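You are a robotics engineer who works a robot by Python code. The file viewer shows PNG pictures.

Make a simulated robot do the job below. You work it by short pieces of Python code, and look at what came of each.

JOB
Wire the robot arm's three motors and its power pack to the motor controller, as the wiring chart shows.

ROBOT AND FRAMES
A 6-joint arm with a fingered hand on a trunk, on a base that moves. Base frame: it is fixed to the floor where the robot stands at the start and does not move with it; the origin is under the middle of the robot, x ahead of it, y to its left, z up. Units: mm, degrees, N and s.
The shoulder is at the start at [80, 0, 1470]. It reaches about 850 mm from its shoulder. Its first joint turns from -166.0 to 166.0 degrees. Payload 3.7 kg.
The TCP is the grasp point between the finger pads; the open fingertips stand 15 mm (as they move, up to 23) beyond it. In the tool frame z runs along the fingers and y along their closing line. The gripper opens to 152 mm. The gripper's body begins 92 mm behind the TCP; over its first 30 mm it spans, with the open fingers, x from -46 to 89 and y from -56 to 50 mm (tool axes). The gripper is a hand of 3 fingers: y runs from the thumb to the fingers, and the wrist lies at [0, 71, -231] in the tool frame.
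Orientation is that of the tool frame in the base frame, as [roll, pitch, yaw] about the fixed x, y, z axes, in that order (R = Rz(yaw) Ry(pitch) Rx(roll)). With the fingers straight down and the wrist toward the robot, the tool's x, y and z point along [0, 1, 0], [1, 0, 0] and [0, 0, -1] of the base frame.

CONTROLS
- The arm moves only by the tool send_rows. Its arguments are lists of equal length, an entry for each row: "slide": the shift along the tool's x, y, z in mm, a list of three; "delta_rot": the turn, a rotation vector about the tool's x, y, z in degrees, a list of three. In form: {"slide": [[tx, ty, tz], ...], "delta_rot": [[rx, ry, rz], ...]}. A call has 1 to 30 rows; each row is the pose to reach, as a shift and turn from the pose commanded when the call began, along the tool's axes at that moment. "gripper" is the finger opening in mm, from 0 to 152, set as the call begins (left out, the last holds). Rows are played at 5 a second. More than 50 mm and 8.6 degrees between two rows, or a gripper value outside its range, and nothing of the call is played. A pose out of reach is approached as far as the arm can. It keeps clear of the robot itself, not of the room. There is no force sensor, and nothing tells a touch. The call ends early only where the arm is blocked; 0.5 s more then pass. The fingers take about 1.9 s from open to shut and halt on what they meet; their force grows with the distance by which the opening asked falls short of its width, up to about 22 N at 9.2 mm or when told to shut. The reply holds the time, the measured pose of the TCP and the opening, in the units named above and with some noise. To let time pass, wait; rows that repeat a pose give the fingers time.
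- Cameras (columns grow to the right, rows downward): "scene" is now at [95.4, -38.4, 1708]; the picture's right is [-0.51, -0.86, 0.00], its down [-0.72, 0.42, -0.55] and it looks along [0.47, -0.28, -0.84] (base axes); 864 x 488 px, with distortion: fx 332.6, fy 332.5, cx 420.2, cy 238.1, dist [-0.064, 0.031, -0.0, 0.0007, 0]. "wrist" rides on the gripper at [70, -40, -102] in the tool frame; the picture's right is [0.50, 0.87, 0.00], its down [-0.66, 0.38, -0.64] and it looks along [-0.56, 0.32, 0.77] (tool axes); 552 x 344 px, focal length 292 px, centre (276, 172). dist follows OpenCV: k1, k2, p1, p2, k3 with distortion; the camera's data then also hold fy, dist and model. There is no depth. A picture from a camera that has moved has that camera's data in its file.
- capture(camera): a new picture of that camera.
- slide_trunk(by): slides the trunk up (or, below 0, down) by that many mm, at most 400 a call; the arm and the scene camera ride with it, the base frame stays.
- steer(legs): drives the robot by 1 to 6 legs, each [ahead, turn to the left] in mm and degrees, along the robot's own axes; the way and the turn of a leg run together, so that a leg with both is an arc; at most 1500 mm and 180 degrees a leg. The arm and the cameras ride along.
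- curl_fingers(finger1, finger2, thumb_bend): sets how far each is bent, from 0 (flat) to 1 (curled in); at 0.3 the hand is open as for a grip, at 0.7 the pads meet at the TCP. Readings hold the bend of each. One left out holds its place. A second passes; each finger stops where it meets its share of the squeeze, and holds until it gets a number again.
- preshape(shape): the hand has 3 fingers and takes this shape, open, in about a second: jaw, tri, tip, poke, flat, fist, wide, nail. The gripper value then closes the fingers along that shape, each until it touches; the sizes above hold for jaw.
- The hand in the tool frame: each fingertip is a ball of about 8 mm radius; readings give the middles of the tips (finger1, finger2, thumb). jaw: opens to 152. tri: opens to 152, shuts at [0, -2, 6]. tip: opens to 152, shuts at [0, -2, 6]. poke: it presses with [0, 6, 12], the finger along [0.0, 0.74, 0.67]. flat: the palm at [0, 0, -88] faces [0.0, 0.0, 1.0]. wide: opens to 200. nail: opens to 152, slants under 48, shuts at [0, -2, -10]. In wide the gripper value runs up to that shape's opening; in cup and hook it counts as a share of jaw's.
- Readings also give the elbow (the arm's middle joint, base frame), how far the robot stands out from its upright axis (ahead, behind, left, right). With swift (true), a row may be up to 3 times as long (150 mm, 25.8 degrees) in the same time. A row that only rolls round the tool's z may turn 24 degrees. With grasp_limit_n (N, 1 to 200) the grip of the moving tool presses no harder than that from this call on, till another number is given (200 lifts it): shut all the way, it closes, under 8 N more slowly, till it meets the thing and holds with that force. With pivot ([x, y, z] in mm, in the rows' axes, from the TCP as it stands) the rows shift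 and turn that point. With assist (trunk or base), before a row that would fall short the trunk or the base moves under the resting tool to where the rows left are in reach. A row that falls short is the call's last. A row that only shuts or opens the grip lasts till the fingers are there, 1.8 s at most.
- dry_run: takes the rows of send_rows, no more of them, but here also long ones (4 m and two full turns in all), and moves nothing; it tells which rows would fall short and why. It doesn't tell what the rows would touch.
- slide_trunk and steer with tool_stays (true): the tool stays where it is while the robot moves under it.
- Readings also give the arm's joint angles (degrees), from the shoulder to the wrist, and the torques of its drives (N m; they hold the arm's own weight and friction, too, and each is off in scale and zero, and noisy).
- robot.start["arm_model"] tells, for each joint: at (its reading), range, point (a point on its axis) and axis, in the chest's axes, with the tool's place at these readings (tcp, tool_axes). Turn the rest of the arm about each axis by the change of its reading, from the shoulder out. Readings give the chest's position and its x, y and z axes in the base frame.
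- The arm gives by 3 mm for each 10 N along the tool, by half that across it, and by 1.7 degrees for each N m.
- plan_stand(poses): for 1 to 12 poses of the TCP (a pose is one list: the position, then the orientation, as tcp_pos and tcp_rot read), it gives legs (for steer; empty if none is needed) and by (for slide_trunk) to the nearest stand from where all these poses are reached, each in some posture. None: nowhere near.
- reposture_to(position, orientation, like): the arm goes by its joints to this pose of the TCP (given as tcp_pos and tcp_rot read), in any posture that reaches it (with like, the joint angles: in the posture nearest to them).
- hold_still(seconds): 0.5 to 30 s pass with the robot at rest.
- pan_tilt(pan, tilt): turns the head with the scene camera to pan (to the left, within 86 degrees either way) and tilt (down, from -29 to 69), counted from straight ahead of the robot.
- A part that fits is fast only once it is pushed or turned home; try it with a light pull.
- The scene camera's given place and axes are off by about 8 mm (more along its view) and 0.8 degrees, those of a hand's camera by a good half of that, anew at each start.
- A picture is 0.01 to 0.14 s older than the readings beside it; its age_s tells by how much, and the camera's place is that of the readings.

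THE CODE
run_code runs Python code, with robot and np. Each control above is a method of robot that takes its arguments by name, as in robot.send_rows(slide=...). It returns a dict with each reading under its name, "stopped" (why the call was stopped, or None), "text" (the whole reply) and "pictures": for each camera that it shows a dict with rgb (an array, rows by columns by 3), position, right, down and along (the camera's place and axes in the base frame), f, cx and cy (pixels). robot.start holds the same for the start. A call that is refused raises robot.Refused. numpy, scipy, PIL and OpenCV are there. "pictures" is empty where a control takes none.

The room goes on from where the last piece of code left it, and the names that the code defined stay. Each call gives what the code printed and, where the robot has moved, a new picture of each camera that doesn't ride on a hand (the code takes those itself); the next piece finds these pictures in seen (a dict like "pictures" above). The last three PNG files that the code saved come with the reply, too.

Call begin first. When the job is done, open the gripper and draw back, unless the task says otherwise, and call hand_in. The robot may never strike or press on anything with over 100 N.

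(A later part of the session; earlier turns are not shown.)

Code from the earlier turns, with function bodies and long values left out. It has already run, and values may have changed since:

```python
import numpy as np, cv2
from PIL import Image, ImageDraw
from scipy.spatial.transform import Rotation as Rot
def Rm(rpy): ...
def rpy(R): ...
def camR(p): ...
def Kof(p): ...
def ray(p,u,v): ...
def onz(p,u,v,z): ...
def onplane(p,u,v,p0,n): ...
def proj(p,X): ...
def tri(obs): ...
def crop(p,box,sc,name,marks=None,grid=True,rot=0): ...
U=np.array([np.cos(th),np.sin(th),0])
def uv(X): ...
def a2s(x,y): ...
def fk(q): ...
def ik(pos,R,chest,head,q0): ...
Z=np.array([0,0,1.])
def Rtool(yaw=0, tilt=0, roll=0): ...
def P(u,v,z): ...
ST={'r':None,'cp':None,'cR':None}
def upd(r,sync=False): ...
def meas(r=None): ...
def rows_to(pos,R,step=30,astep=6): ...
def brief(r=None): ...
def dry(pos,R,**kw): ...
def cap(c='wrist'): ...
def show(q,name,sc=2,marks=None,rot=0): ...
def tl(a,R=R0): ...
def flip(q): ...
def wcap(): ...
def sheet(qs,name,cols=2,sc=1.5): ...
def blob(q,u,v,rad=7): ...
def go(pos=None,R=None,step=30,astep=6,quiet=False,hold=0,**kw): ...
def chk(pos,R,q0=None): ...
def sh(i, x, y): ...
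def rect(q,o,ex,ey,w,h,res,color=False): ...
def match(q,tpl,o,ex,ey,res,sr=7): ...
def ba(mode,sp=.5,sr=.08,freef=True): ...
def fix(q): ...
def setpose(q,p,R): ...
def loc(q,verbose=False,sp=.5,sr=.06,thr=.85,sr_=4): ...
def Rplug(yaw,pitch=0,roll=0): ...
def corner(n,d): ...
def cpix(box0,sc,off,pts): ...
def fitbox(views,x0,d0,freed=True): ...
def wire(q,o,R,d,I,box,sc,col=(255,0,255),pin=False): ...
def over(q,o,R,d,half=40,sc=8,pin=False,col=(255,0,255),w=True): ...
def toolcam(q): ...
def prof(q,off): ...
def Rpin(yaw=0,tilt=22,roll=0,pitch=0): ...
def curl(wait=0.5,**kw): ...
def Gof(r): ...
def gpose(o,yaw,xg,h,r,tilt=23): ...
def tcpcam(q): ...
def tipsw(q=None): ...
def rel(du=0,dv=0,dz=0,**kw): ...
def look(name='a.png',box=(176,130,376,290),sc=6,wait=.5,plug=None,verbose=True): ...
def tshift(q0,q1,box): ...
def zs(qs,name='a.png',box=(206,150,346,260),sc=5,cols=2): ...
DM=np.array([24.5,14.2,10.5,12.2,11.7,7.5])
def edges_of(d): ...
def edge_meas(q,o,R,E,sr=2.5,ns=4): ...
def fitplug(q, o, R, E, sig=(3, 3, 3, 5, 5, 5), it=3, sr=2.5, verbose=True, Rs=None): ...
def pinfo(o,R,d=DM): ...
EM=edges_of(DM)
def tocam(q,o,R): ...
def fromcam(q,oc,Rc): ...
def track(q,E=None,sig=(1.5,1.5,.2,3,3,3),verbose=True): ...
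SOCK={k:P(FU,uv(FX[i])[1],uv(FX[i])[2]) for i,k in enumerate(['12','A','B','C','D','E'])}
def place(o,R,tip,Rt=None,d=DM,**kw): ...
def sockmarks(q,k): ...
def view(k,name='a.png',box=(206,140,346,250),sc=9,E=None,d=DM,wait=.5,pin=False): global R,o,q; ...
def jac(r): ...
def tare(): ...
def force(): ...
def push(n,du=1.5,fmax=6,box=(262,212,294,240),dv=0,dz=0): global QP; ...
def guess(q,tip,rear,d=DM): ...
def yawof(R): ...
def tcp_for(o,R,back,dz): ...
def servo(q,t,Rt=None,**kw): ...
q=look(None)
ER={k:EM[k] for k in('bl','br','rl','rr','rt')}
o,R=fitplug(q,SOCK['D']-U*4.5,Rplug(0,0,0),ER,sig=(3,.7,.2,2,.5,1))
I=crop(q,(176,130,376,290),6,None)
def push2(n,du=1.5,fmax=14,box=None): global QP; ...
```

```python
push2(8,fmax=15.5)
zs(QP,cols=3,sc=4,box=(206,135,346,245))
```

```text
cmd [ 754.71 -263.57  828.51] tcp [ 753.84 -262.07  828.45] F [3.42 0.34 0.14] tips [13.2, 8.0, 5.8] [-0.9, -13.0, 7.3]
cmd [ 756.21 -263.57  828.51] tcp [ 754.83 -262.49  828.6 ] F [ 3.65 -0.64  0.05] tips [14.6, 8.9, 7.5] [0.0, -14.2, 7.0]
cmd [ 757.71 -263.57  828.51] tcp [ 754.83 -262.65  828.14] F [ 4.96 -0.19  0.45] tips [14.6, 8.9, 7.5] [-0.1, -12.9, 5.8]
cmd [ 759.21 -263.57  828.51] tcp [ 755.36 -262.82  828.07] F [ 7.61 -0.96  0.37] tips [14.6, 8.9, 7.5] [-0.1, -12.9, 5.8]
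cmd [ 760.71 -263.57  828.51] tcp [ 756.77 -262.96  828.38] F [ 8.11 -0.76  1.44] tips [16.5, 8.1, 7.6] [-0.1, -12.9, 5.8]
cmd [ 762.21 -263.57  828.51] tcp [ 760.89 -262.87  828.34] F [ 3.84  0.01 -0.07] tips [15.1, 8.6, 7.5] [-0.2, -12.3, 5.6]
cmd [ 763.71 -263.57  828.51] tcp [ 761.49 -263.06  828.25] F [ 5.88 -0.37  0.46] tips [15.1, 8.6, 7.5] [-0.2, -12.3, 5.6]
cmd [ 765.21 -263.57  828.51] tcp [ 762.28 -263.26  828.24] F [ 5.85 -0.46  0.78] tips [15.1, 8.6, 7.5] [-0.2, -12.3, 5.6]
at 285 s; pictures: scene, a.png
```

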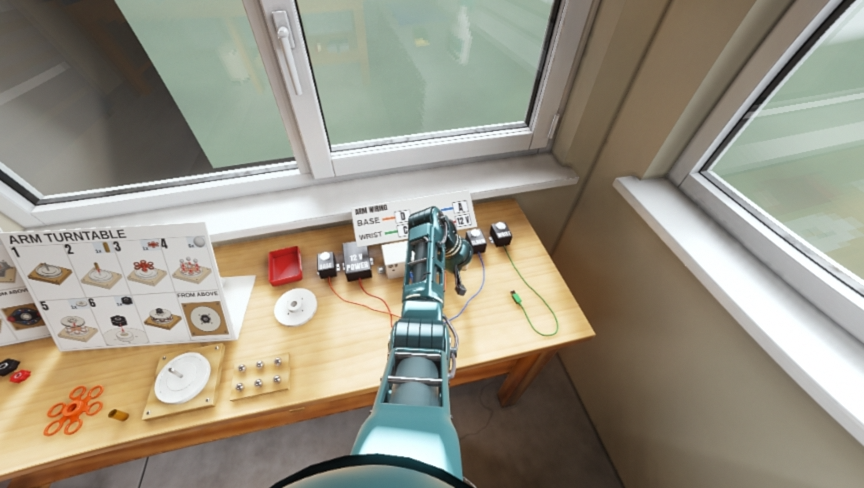

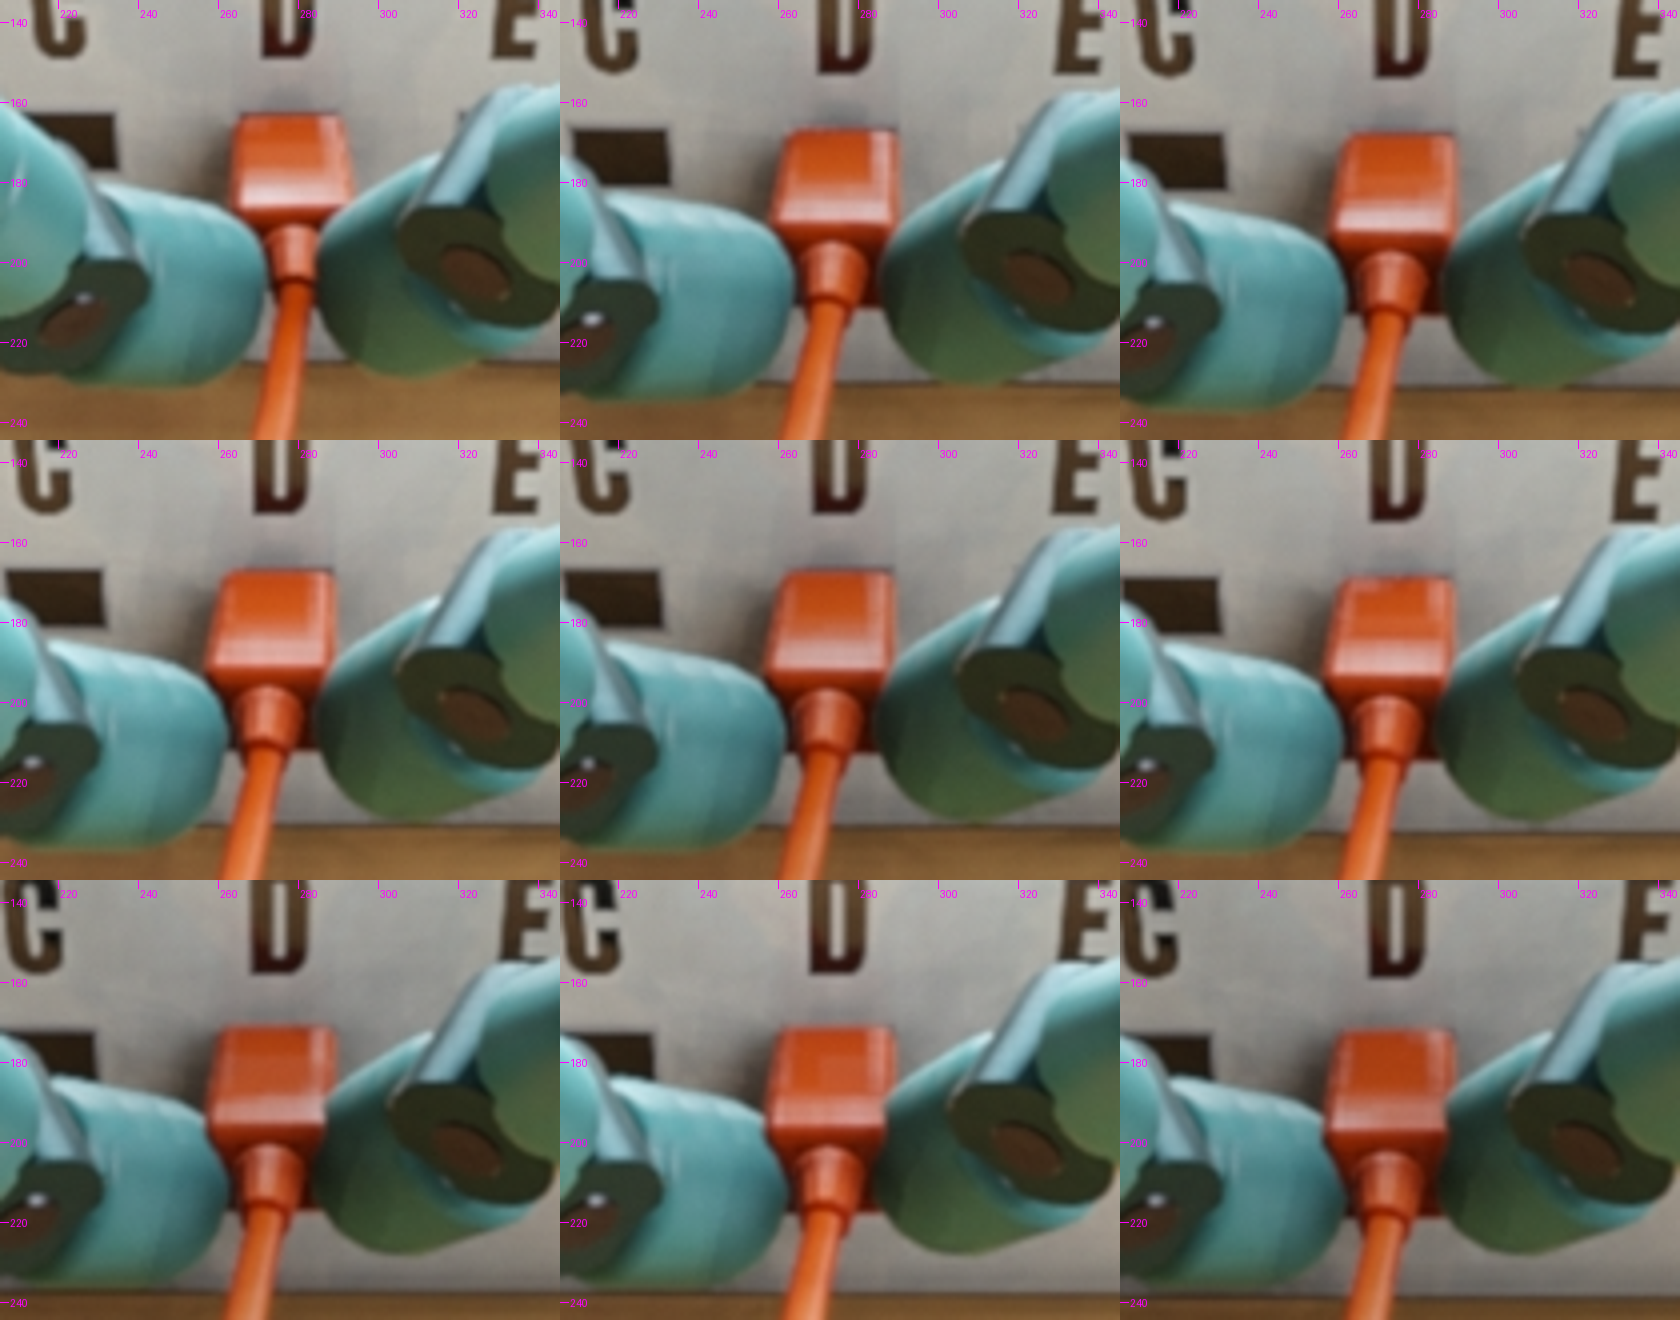

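```python
rel(-3.5,quiet=True)
curl(finger1=.59,thumb_bend=.59)
qa=look(None)
rel(-10,0,20,step=6,quiet=True);rel(-20,0,35,step=12,quiet=True)
curl(finger1=.1,thumb_bend=.1,wait=1.5)
def sideviews(k,d=DM,pin=False,extra=[],name='a.png'):
    v=uv(SOCK[k])[1];S=list(extra)
    for pos,Rr in [(P(740,v-17,890),Rtool(0,5)),(P(765,v-5,885),Rtool(50,0))]:
        qq,e,m=chk(pos,Rr)
        if m>1 and e<1: go(pos,Rr,hold=2);S.append(look(None))
        else: print('skip',qq,e,m)
    Image.fromarray(np.vstack([np.hstack([over(t,SOCK[k],Rplug(0),d,40,7,pin=pin,col=(0,255,0),w=w) for t in S]) for w in (False,True)])).save(name)
    return S
SD=sideviews('D',extra=[qa]);show(SD[-1],'b.png')
```

```text
bend [0.59, 0.0, 0.6] tips [[24.8, 13.5, 7.2], [-98.7, 56.9, -13.1], [-0.7, -29.8, 6.5]] gap 34.7
loc n 10 d [ 0.47  0.39  0.45  0.04 -0.   -0.09] rms 0.0932943132271318
tcp(cam) [ 761.86 -262.35  828.29] meas [ 760.77 -263.98  828.6 ] cmd [ 761.71 -263.57  828.51] tq [0.27, 21.71, 0.03, 3.8, -0.33, 0.21, 0.1]
bend [0.1, 0.0, 0.0] tips [[92.5, 54.0, -7.0], [-98.7, 56.9, -13.1], [0.1, -106.9, -6.6]] gap 171.0
t 294.8 uvz [ 740.59 -279.48  890.1 ] err [0.59 0.43 0.1 ] rerr [-0.22 -0.04 -0.02] gap 171.0 q [13.2, 43.2, 0.0, 62.6, -36.9, -88.4, -109.2] stop None
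loc n 15 d [ 0.63 -0.56  0.6   0.03  0.03  0.02] rms 0.06408351154520034
tcp(cam) [ 740.33 -279.62  890.06] meas [ 740.49 -279.5   890.  ] cmd [ 740.  -279.9  890. ] tq [0.23, 22.19, -0.08, 3.7, -0.37, 0.25, 0.03]
t 297.7 uvz [ 766.56 -269.33  884.  ] err [ 1.56 -1.43 -1.  ] rerr [-0.2  -0.25 -0.1 ] gap 171.0 q [15.0, 42.2, 0.0, 63.8, -15.1, -68.6, -157.1] stop None
loc n 6 d [ 0.2  -0.66  0.8   0.02 -0.05 -0.01] rms 0.12751351618720438
tcp(cam) [ 766.13 -269.73  884.87] meas [ 766.6  -269.11  884.  ] cmd [ 765.  -267.9  885. ] tq [0.32, 22.72, 0.04, 3.98, -0.18, 0.54, 0.03]
at 298 s; pictures: scene, a.png, b.png
```

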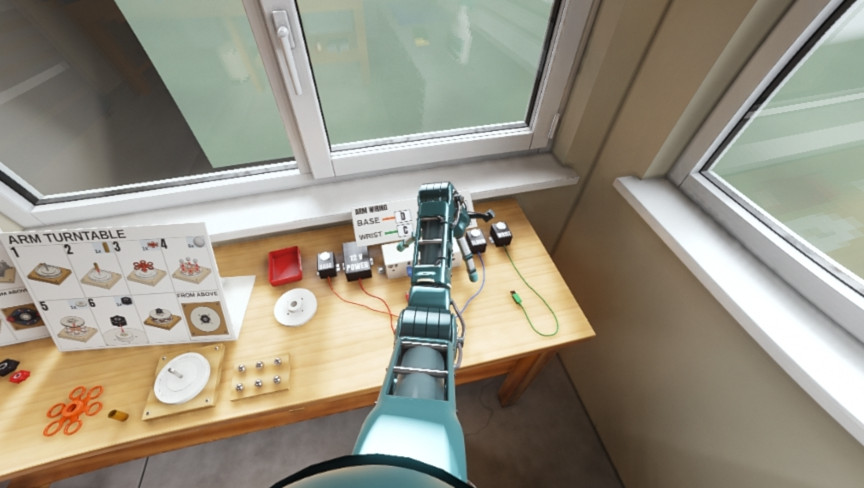

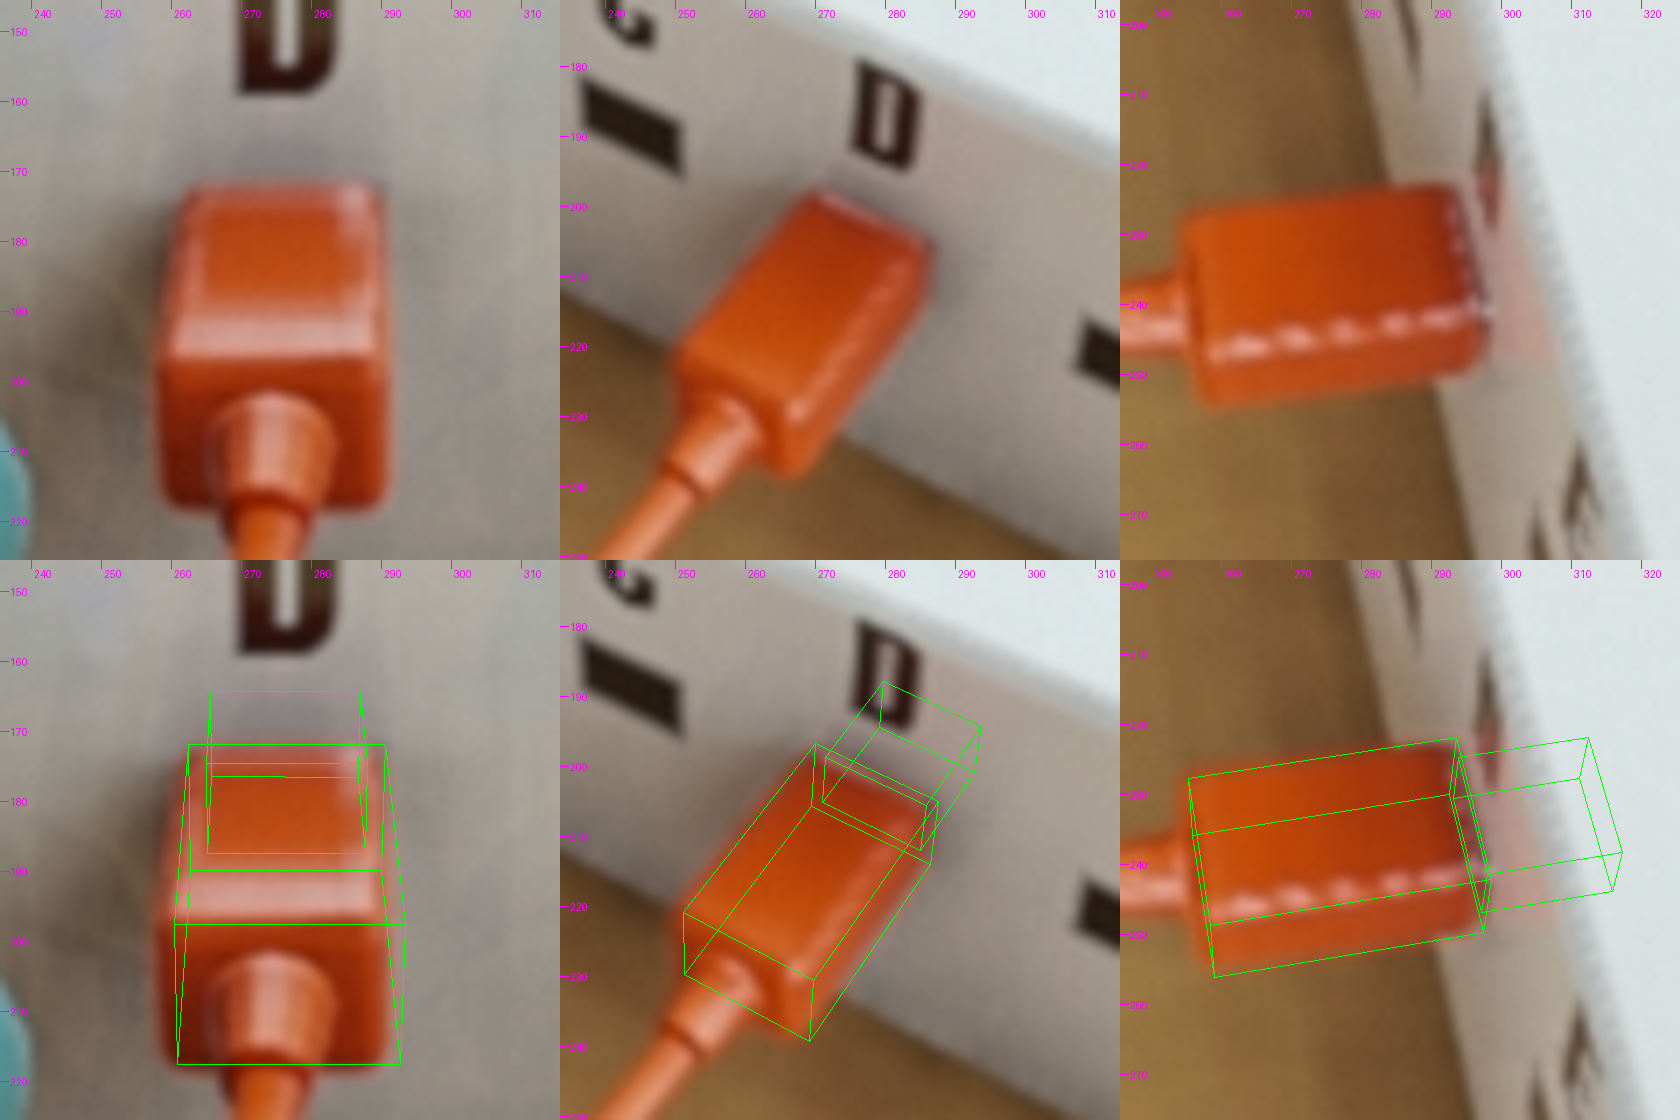

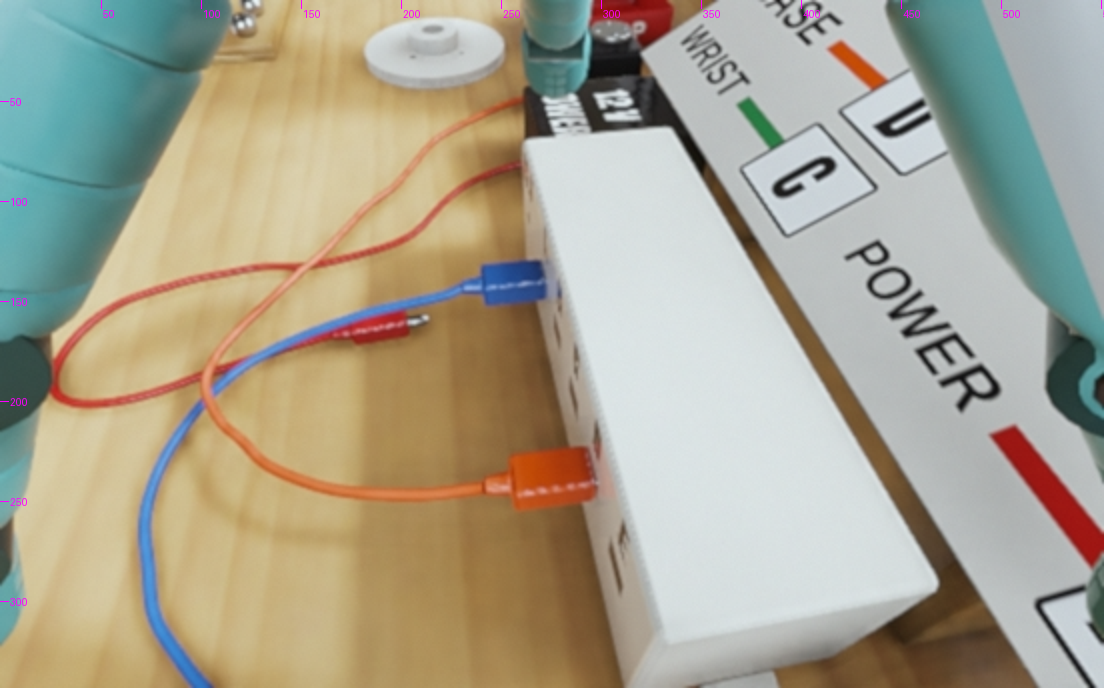

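```python
GV=[]
go(P(700,-330,890),Rtool(20,5),quiet=True)
for pos,Rr in [(P(645,-440,865),Rtool(35,5)),(P(635,-440,850),Rpin(22,23))]:
    qq,e,m=chk(pos,Rr);print(qq,e,m)
    if m>1:
        go(pos,Rr,hold=2);GV.append(look(None))
sheet(GV,'a.png')
```

```text
[  38.8    36.92    0.     69.34   -5.13  -66.32 -164.62] 3.767747630038898e-13 7.377822269278255
t 301.4 uvz [ 644.93 -440.81  864.7 ] err [-0.07 -0.81 -0.3 ] rerr [-0.1  -0.35 -0.42] gap 171.0 q [39.1, 36.7, 0.0, 69.8, -5.0, -66.4, -164.4] stop None
loc n 5 d [-0.05 -0.05  0.58  0.05 -0.04  0.01] rms 0.06580012198563935
tcp(cam) [ 643.89 -440.24  864.72] meas [ 645.03 -440.78  864.6 ] cmd [ 645. -440.  865.] tq [0.21, 21.12, -0.05, 4.06, -0.08, 0.55, 0.04]
[  42.19   33.6     0.     71.51  -12.79  -73.74 -119.98] 7.860804724686913e-12 41.25827371888303
t 304.0 uvz [ 636.11 -440.65  849.  ] err [ 1.11 -0.65 -1.  ] rerr [-0.34 -0.08 -0.4 ] gap 171.0 q [42.1, 33.5, 0.0, 71.7, -13.2, -73.6, -119.4] stop None
loc n 14 d [-1.03  0.06  0.28  0.11  0.03  0.04] rms 0.12584297238575531
tcp(cam) [ 634.41 -439.1   849.23] meas [ 636.27 -440.81  848.9 ] cmd [ 635. -440.  850.] tq [0.35, 21.08, -0.01, 3.87, -0.08, 0.52, 0.03]
at 305 s; pictures: scene, a.png
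```

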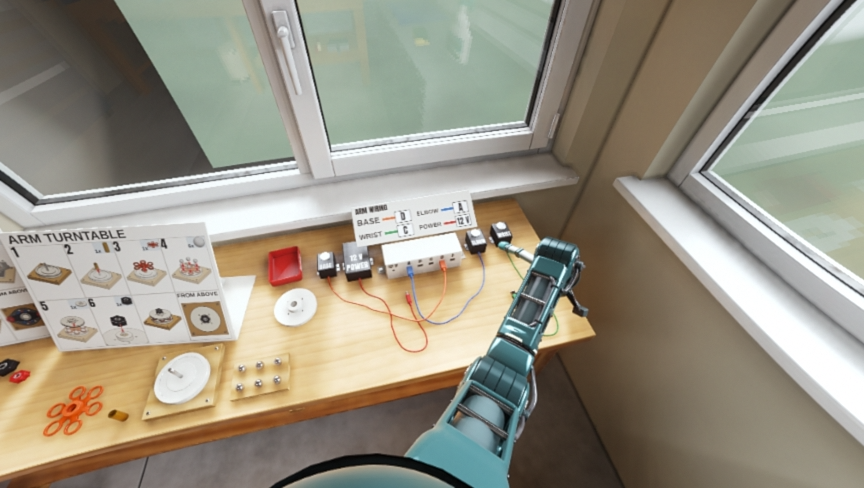

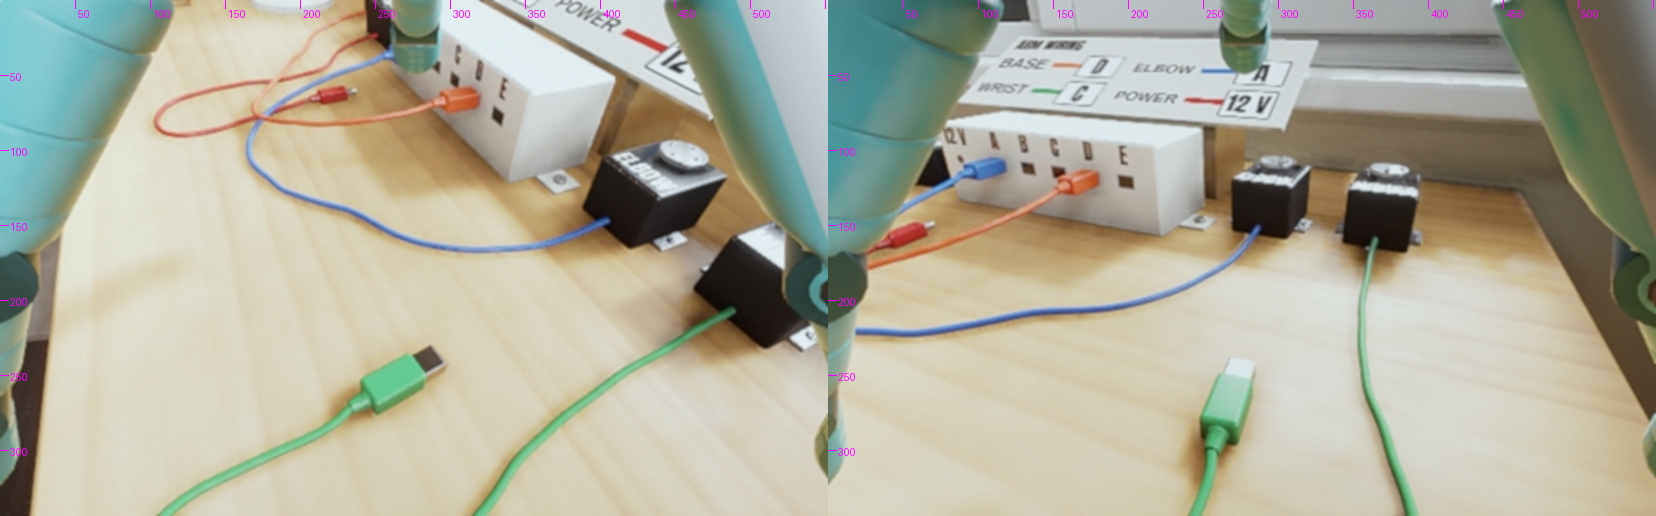

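```python
og,Rg=guess(GV[1],((1242-828)/1.5-.5,359/1.5-.5),((1220-828)/1.5-.5,421/1.5-.5))
og,Rg=fitplug(GV[1],og,Rg,EM,sig=(3,3,.1,.3,.3,3));print(pinfo(og,Rg))
og2,Rg2=fitplug(GV[0],og,Rg,EM,sig=(3,3,.1,.3,.3,3));print(pinfo(og2,Rg2))
Image.fromarray(np.hstack([over(t,og,Rg,DM,40,7,col=(0,0,255)) for t in GV])).save('b.png')
curl(finger1=.59,thumb_bend=.59,wait=1.5)
t,Rt=tcp_for(og,Rg,13.5,18);servo(GV[1],t,Rt,step=10,astep=3)
curl(finger1=.632,thumb_bend=.632)
q=look(None);og,Rg=fitplug(q,og,Rg,EM,sig=(3,3,.1,.3,.3,2));print(pinfo(og,Rg))
servo(q,*tcp_for(og,Rg,13.5,3),step=5)
q=look(None);og,Rg=fitplug(q,og,Rg,EM,sig=(3,3,.1,.3,.3,1));print(pinfo(og,Rg));tare()
servo(q,tcp_for(og,Rg,13.5,0.5)[0],step=2)
q=look('a.png',plug=(og,Rg,DM));print(force())
```

```text
len 35.95629021402294
fit [ 0.07 -0.38 -0.   -0.01  1.55 -1.15] {'tip': (-0.07, 13), 'nl': (0.69, 29), 'nr': (-0.71, 26), 'bl': (0.11, 12), 'br': (0.32, 51), 'rl': (0.08, 64), 'rr': (-0.13, 58), 'rt': (0.51, 39)}
front [ 654.54 -429.17  785.95] tip [ 666.61 -427.49  785.62] yaw,pitch,roll [ 7.92  1.55 -0.03]
fit [ 0.22  0.38 -0.03 -0.08  0.19  4.44] {'tip': (-0.73, 64), 'nl': (1.18, 82), 'nr': (-0.56, 81), 'bl': (-0.34, 11), 'br': (-0.6, 27), 'rl': (0.25, 29), 'rr': (-0.3, 14), 'rt': (-0.05, 30)}
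front [ 654.7  -428.77  785.91] tip [ 666.61 -426.16  785.54] yaw,pitch,roll [12.36  1.74  0.02]
bend [0.59, 0.0, 0.59] tips [[25.8, 15.1, 6.4], [-98.7, 56.9, -13.1], [0.2, -35.1, 9.8]] gap 41.7
t 308.7 uvz [ 642.16 -431.62  818.5 ] err [ 0.46 -0.09 -0.77] rerr [ 0.03 -0.19 -0.21] gap 35.2 q [38.6, 32.2, 0.0, 67.2, -21.5, -73.4, -101.1] stop None
bend [0.63, 0.0, 0.63] tips [[17.6, 10.8, 6.0], [-98.7, 56.9, -13.1], [-0.7, -21.7, 5.9]] gap 22.7
loc n 3 d [-0.16  0.11 -0.36  0.12  0.05  0.  ] rms 0.0574281858651163
tcp(cam) [ 641.8  -430.6   818.42] meas [ 642.27 -432.    819.  ] cmd [ 641.7  -431.53  819.27] tq [0.23, 20.26, -0.09, 4.04, -0.17, 0.43, 0.06]
fit [-0.7   0.17 -0.   -0.01  0.07 -0.69] {'tip': (0.51, 6), 'nl': (0.34, 16), 'nr': (-1.29, 8), 'bl': (-0.35, 20), 'br': (0.29, 47), 'rl': (-0.2, 101), 'rr': (0.28, 97), 'rt': (0.41, 74)}
front [ 653.82 -429.1   785.96] tip [ 665.91 -427.57  785.61] yaw,pitch,roll [ 7.23  1.63 -0.05]
t 311.6 uvz [ 641.78 -430.37  803.8 ] err [ 1.5   0.96 -0.55] rerr [-0.02  0.07 -0.25] gap 22.8 q [38.2, 32.0, 0.0, 64.3, -23.1, -71.2, -98.7] stop None
tcp(cam) [ 641.42 -429.72  803.23] meas [ 641.53 -430.24  803.8 ] cmd [ 640.28 -431.34  804.35] tq [0.24, 19.78, -0.04, 3.84, -0.18, 0.39, 0.05]
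fit [ 1.28 -0.26 -0.02 -0.05  0.11 -0.21] {'tip': (0.27, 3), 'nl': (0.38, 12), 'nr': (-1.42, 7), 'bl': (-0.56, 18), 'br': (0.11, 52), 'rl': (-0.3, 106), 'rr': (0.35, 100), 'rt': (0.31, 71)}
front [ 655.12 -429.2   785.91] tip [ 667.22 -427.71  785.53] yaw,pitch,roll [ 7.02  1.74 -0.11]
t 312.8 uvz [ 639.9  -432.09  801.2 ] err [-0.63 -0.01 -0.91] rerr [ 0.18  0.16 -0.11] gap 22.8 q [38.4, 32.2, 0.0, 63.6, -23.1, -70.6, -98.7] stop None
tcp(cam) [ 640.13 -431.01  801.25] meas [ 640.05 -432.25  801.5 ] cmd [ 640.53 -432.08  802.11] tq [0.26, 19.89, -0.01, 3.85, -0.18, 0.41, 0.06]
[ 0.06 -0.07  0.03]
at 313 s; pictures: scene, b.png, a.png
```

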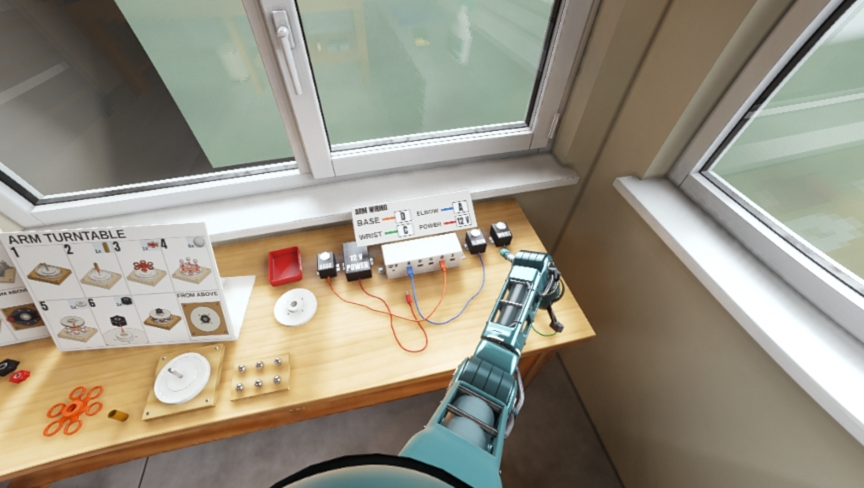

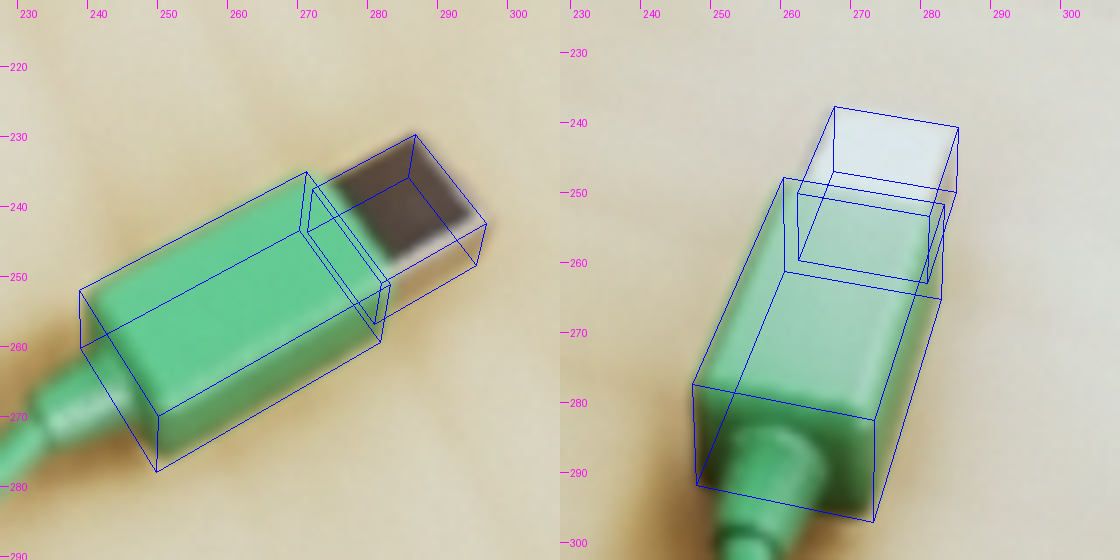

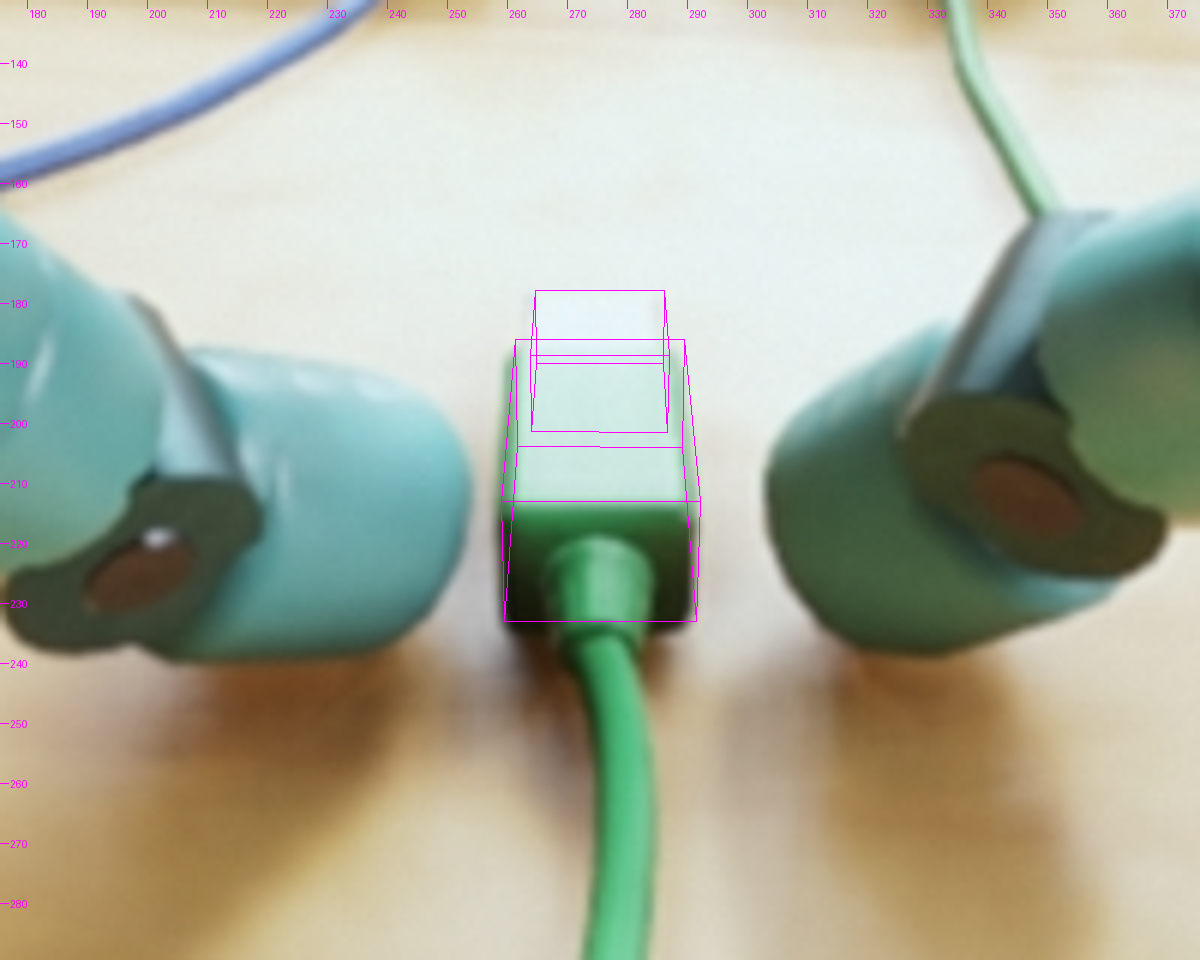

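```python
rel(.5,.9,-.5,quiet=True);q=look(None);print(force())
for i in range(4):
    if force()[2]<-.6: break
    rel(dz=-.5,quiet=True);q=look(None);print(force())
qs=[q]
curl(finger1=.68,thumb_bend=.678,wait=0);qs.append(look(None,wait=1));print(ST['r']['fingertips'],force())
rel(dz=6,step=2,quiet=True);qs.append(look(None))
rel(dz=20,step=4,quiet=True);qs.append(look(None,wait=1));print(ST['r']['fingertips'])
zs(qs)
```

```text
tcp(cam) [ 641.99 -430.65  800.53] meas [ 642.11 -432.15  801.2 ] cmd [ 641.03 -431.18  801.61] tq [0.23, 19.93, -0.15, 3.92, -0.15, 0.41, 0.07]
[0.09 0.06 0.19]
tcp(cam) [ 640.68 -430.6   800.92] meas [ 641.08 -431.84  800.6 ] cmd [ 641.03 -431.18  801.11] tq [0.11, 20.15, -0.05, 3.79, -0.18, 0.34, 0.06]
[-0.25  0.28  0.55]
tcp(cam) [ 640.55 -430.53  800.62] meas [ 640.95 -431.77  800.3 ] cmd [ 641.03 -431.18  800.61] tq [0.49, 19.69, 0.0, 3.7, -0.13, 0.26, 0.02]
[-0.45  0.51  0.23]
tcp(cam) [ 641.4  -429.87  799.78] meas [ 641.49 -430.78  800.6 ] cmd [ 641.03 -431.18  800.11] tq [0.35, 18.87, -0.14, 3.42, -0.17, 0.23, -0.01]
[-0.24  0.21 -1.21]
bend [0.69, 0.0, 0.63] tips [[9.8, 5.2, 6.3], [-98.7, 56.9, -13.1], [-0.2, -19.7, 4.9]] gap 11.8
loc n 3 d [-0.01  0.26 -0.07  0.04  0.02  0.02] rms 0.10300303653470877
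tcp(cam) [ 641.21 -429.99  799.37] meas [ 641.25 -431.37  800.3 ] cmd [ 641.03 -431.18  800.11] tq [0.55, 19.7, 0.02, 3.19, -0.15, 0.36, -0.03]
[[13.7, 8.0, 7.7], [-98.7, 56.9, -13.1], [0.2, -15.2, 6.7]] [ 0.14 -0.15 -1.14]
loc n 3 d [-0.53  0.01 -0.09 -0.02  0.01  0.01] rms 0.06763225833047834
tcp(cam) [ 640.76 -430.28  804.68] meas [ 640.7  -431.64  805.2 ] cmd [ 641.03 -431.18  806.11] tq [0.27, 20.28, -0.07, 3.69, -0.19, 0.41, 0.08]
loc n 5 d [-0.45 -0.16 -0.16  0.04  0.02 -0.01] rms 0.038709484867526955
tcp(cam) [ 640.97 -430.6   825.16] meas [ 641.73 -431.23  826.3 ] cmd [ 641.03 -431.18  826.11] tq [0.27, 20.27, -0.23, 4.03, -0.18, 0.43, 0.05]
[[13.7, 8.0, 7.7], [-98.7, 56.9, -13.1], [0.2, -15.2, 6.7]]
at 324 s; pictures: scene, a.png
```

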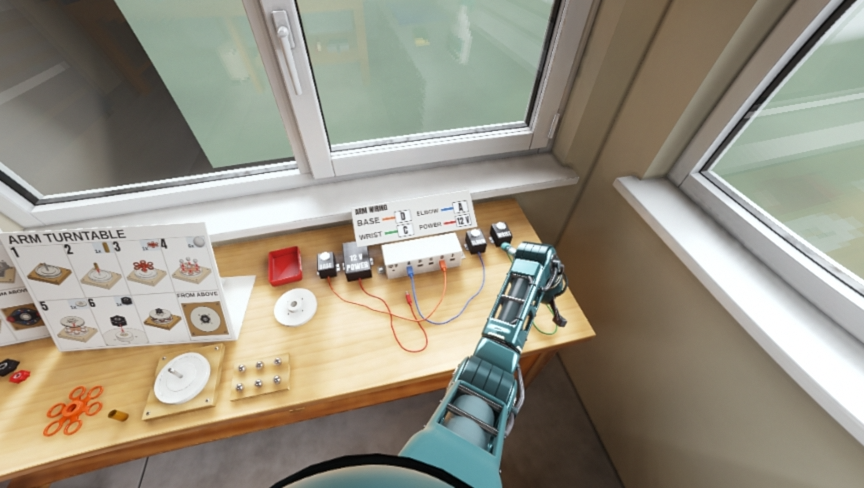

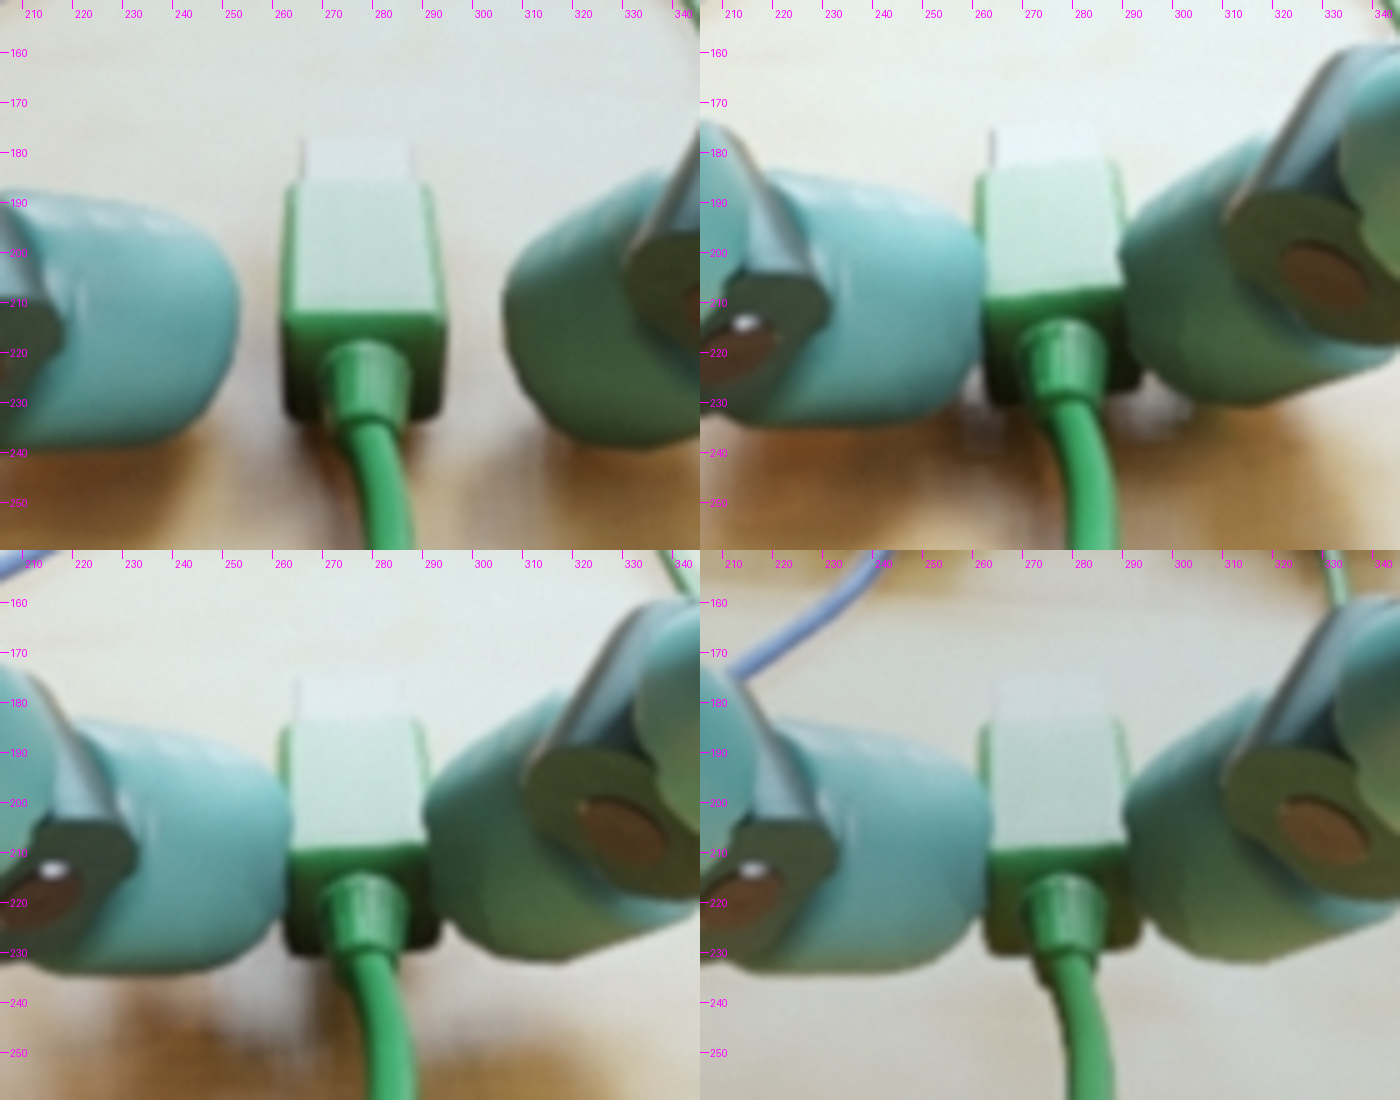

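```python
o0,R0_=fitplug(qs[0],og,Rg,EM,sig=(3,3,.1,.3,.3,1));print(pinfo(o0,R0_))
oc,Rc=tocam(qs[0],o0,R0_)
o1,R1=fromcam(qs[3],oc,Rc);R1=R1@Rot.from_rotvec(np.radians([-2,-1,0])).as_matrix();o1=o1+R1[:,0]*1.5+Z*.7
IH=tocam(qs[3],o1,R1);o1,R1=track(qs[3],sig=(1.5,1.5,.7,3,2,2));print(pinfo(o1,R1));IH=tocam(qs[3],o1,R1);print(IH[0],oc)
place(o1,R1,P(680,-370,835),step=8)
view('C',None)
place(o,R,P(705,-290,848),Rplug(0,1,0),step=8,astep=2)
view('C',None)
place(o,R,P(740,-233,845),step=8,astep=2)
view('C');show(q,'b.png')
```

```text
fit [-0.72 -0.34 -0.01 -0.02  0.06 -0.48] {'tip': (0.52, 3), 'nl': (0.04, 20), 'bl': (-0.51, 21), 'br': (0.22, 58), 'rl': (-0.37, 97), 'rr': (0.48, 97), 'rt': (0.35, 72)}
front [ 654.44 -429.63  785.92] tip [ 666.56 -428.24  785.54] yaw,pitch,roll [ 6.54  1.8  -0.14]
fit [-0.53  0.29  0.5  -1.82  1.43  0.96] {'tip': (1.3, 2), 'nl': (0.18, 6), 'nr': (-1.29, 3), 'bl': (-0.17, 103), 'br': (0.11, 98), 'rl': (-0.42, 81), 'rr': (0.92, 59), 'rt': (0.23, 74)}
front [ 655.7  -429.61  811.44] tip [ 667.79 -428.02  810.94] yaw,pitch,roll [ 7.49  2.36 -3.86]
[  0.8   10.77 148.16] [  1.31  11.73 146.64]
t 326.0 uvz [ 653.62 -372.69  849.9 ] err [ 0.38  0.47 -0.28] rerr [ 0.04  0.14 -0.15] gap 12.2 q [31.6, 27.9, 0.0, 81.7, -24.7, -85.8, -98.1] stop None
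loc n 7 d [-0.7   0.22 -0.5   0.01  0.01 -0.01] rms 0.04362879299348001
tcp(cam) [ 652.97 -371.87  848.85] meas [ 653.36 -372.87  849.8 ] cmd [ 653.24 -373.16  850.18] tq [0.38, 19.62, -0.07, 3.67, -0.19, 0.43, 0.1]
fit [-0.31 -0.58 -0.   -0.1  -1.86  0.51] {'tip': (0.13, 29), 'nl': (0.12, 23), 'nr': (-0.14, 45), 'bl': (-0.25, 100), 'br': (0.3, 108), 'rl': (-0.4, 92), 'rr': (0.77, 64), 'rt': (0.5, 84)}
front [ 667.97 -370.55  835.64] tip [ 680.05 -368.83  835.53] yaw,pitch,roll [ 8.1   0.52 -3.96] tip-socket [-100.75 -135.86   16.32]
t 329.0 uvz [ 679.92 -292.36  862.1 ] err [ 1.95 -0.86 -0.71] rerr [-0.15 -0.04  0.01] gap 12.2 q [21.2, 27.6, 0.0, 86.0, -27.9, -99.8, -84.7] stop None
loc n 11 d [-0.4   0.67 -0.23  0.06  0.01 -0.02] rms 0.15839457725439032
tcp(cam) [ 678.39 -290.91  861.93] meas [ 679.72 -292.73  862.2 ] cmd [ 677.97 -291.5   862.81] tq [0.38, 18.95, -0.01, 3.45, -0.21, 0.3, 0.05]
fit [-0.46 -0.38  0.05  1.09 -1.08  1.16] {'tip': (0.86, 24), 'nl': (0.3, 34), 'nr': (-0.34, 27), 'bl': (-0.2, 77), 'br': (0.12, 84), 'rl': (-0.4, 66), 'rr': (0.9, 56), 'rt': (0.24, 94)}
front [ 693.27 -290.55  848.38] tip [ 705.47 -290.36  848.04] yaw,pitch,roll [0.88 1.62 1.24] tip-socket [-75.33 -57.39  28.83]
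t 331.7 uvz [ 713.94 -234.46  860.4 ] err [ 1.44 -0.32  0.63] rerr [-0.08  0.03  0.01] gap 12.2 q [12.8, 29.7, 0.0, 81.6, -29.6, -101.7, -76.8] stop None
loc n 8 d [-0.44  0.38 -0.74  0.02  0.07 -0.01] rms 0.05868629926625376
tcp(cam) [ 713.43 -233.49  859.76] meas [ 713.99 -234.65  860.6 ] cmd [ 712.5  -234.14  859.77] tq [0.28, 19.01, -0.06, 3.77, -0.24, 0.25, 0.04]
fit [-0.47 -0.75  0.03  0.7  -2.04  1.22] {'tip': (0.13, 29), 'nl': (0.43, 38), 'nr': (-0.45, 37), 'bl': (-0.26, 47), 'br': (0.12, 49), 'rl': (-0.31, 54), 'rr': (0.54, 21), 'rt': (0.28, 94)}
front [ 728.49 -233.11  846.53] tip [ 740.69 -232.91  846.39] yaw,pitch,roll [0.94 0.67 0.79] tip-socket [-40.11   0.05  27.18]
at 332 s; pictures: scene, a.png, b.png
```

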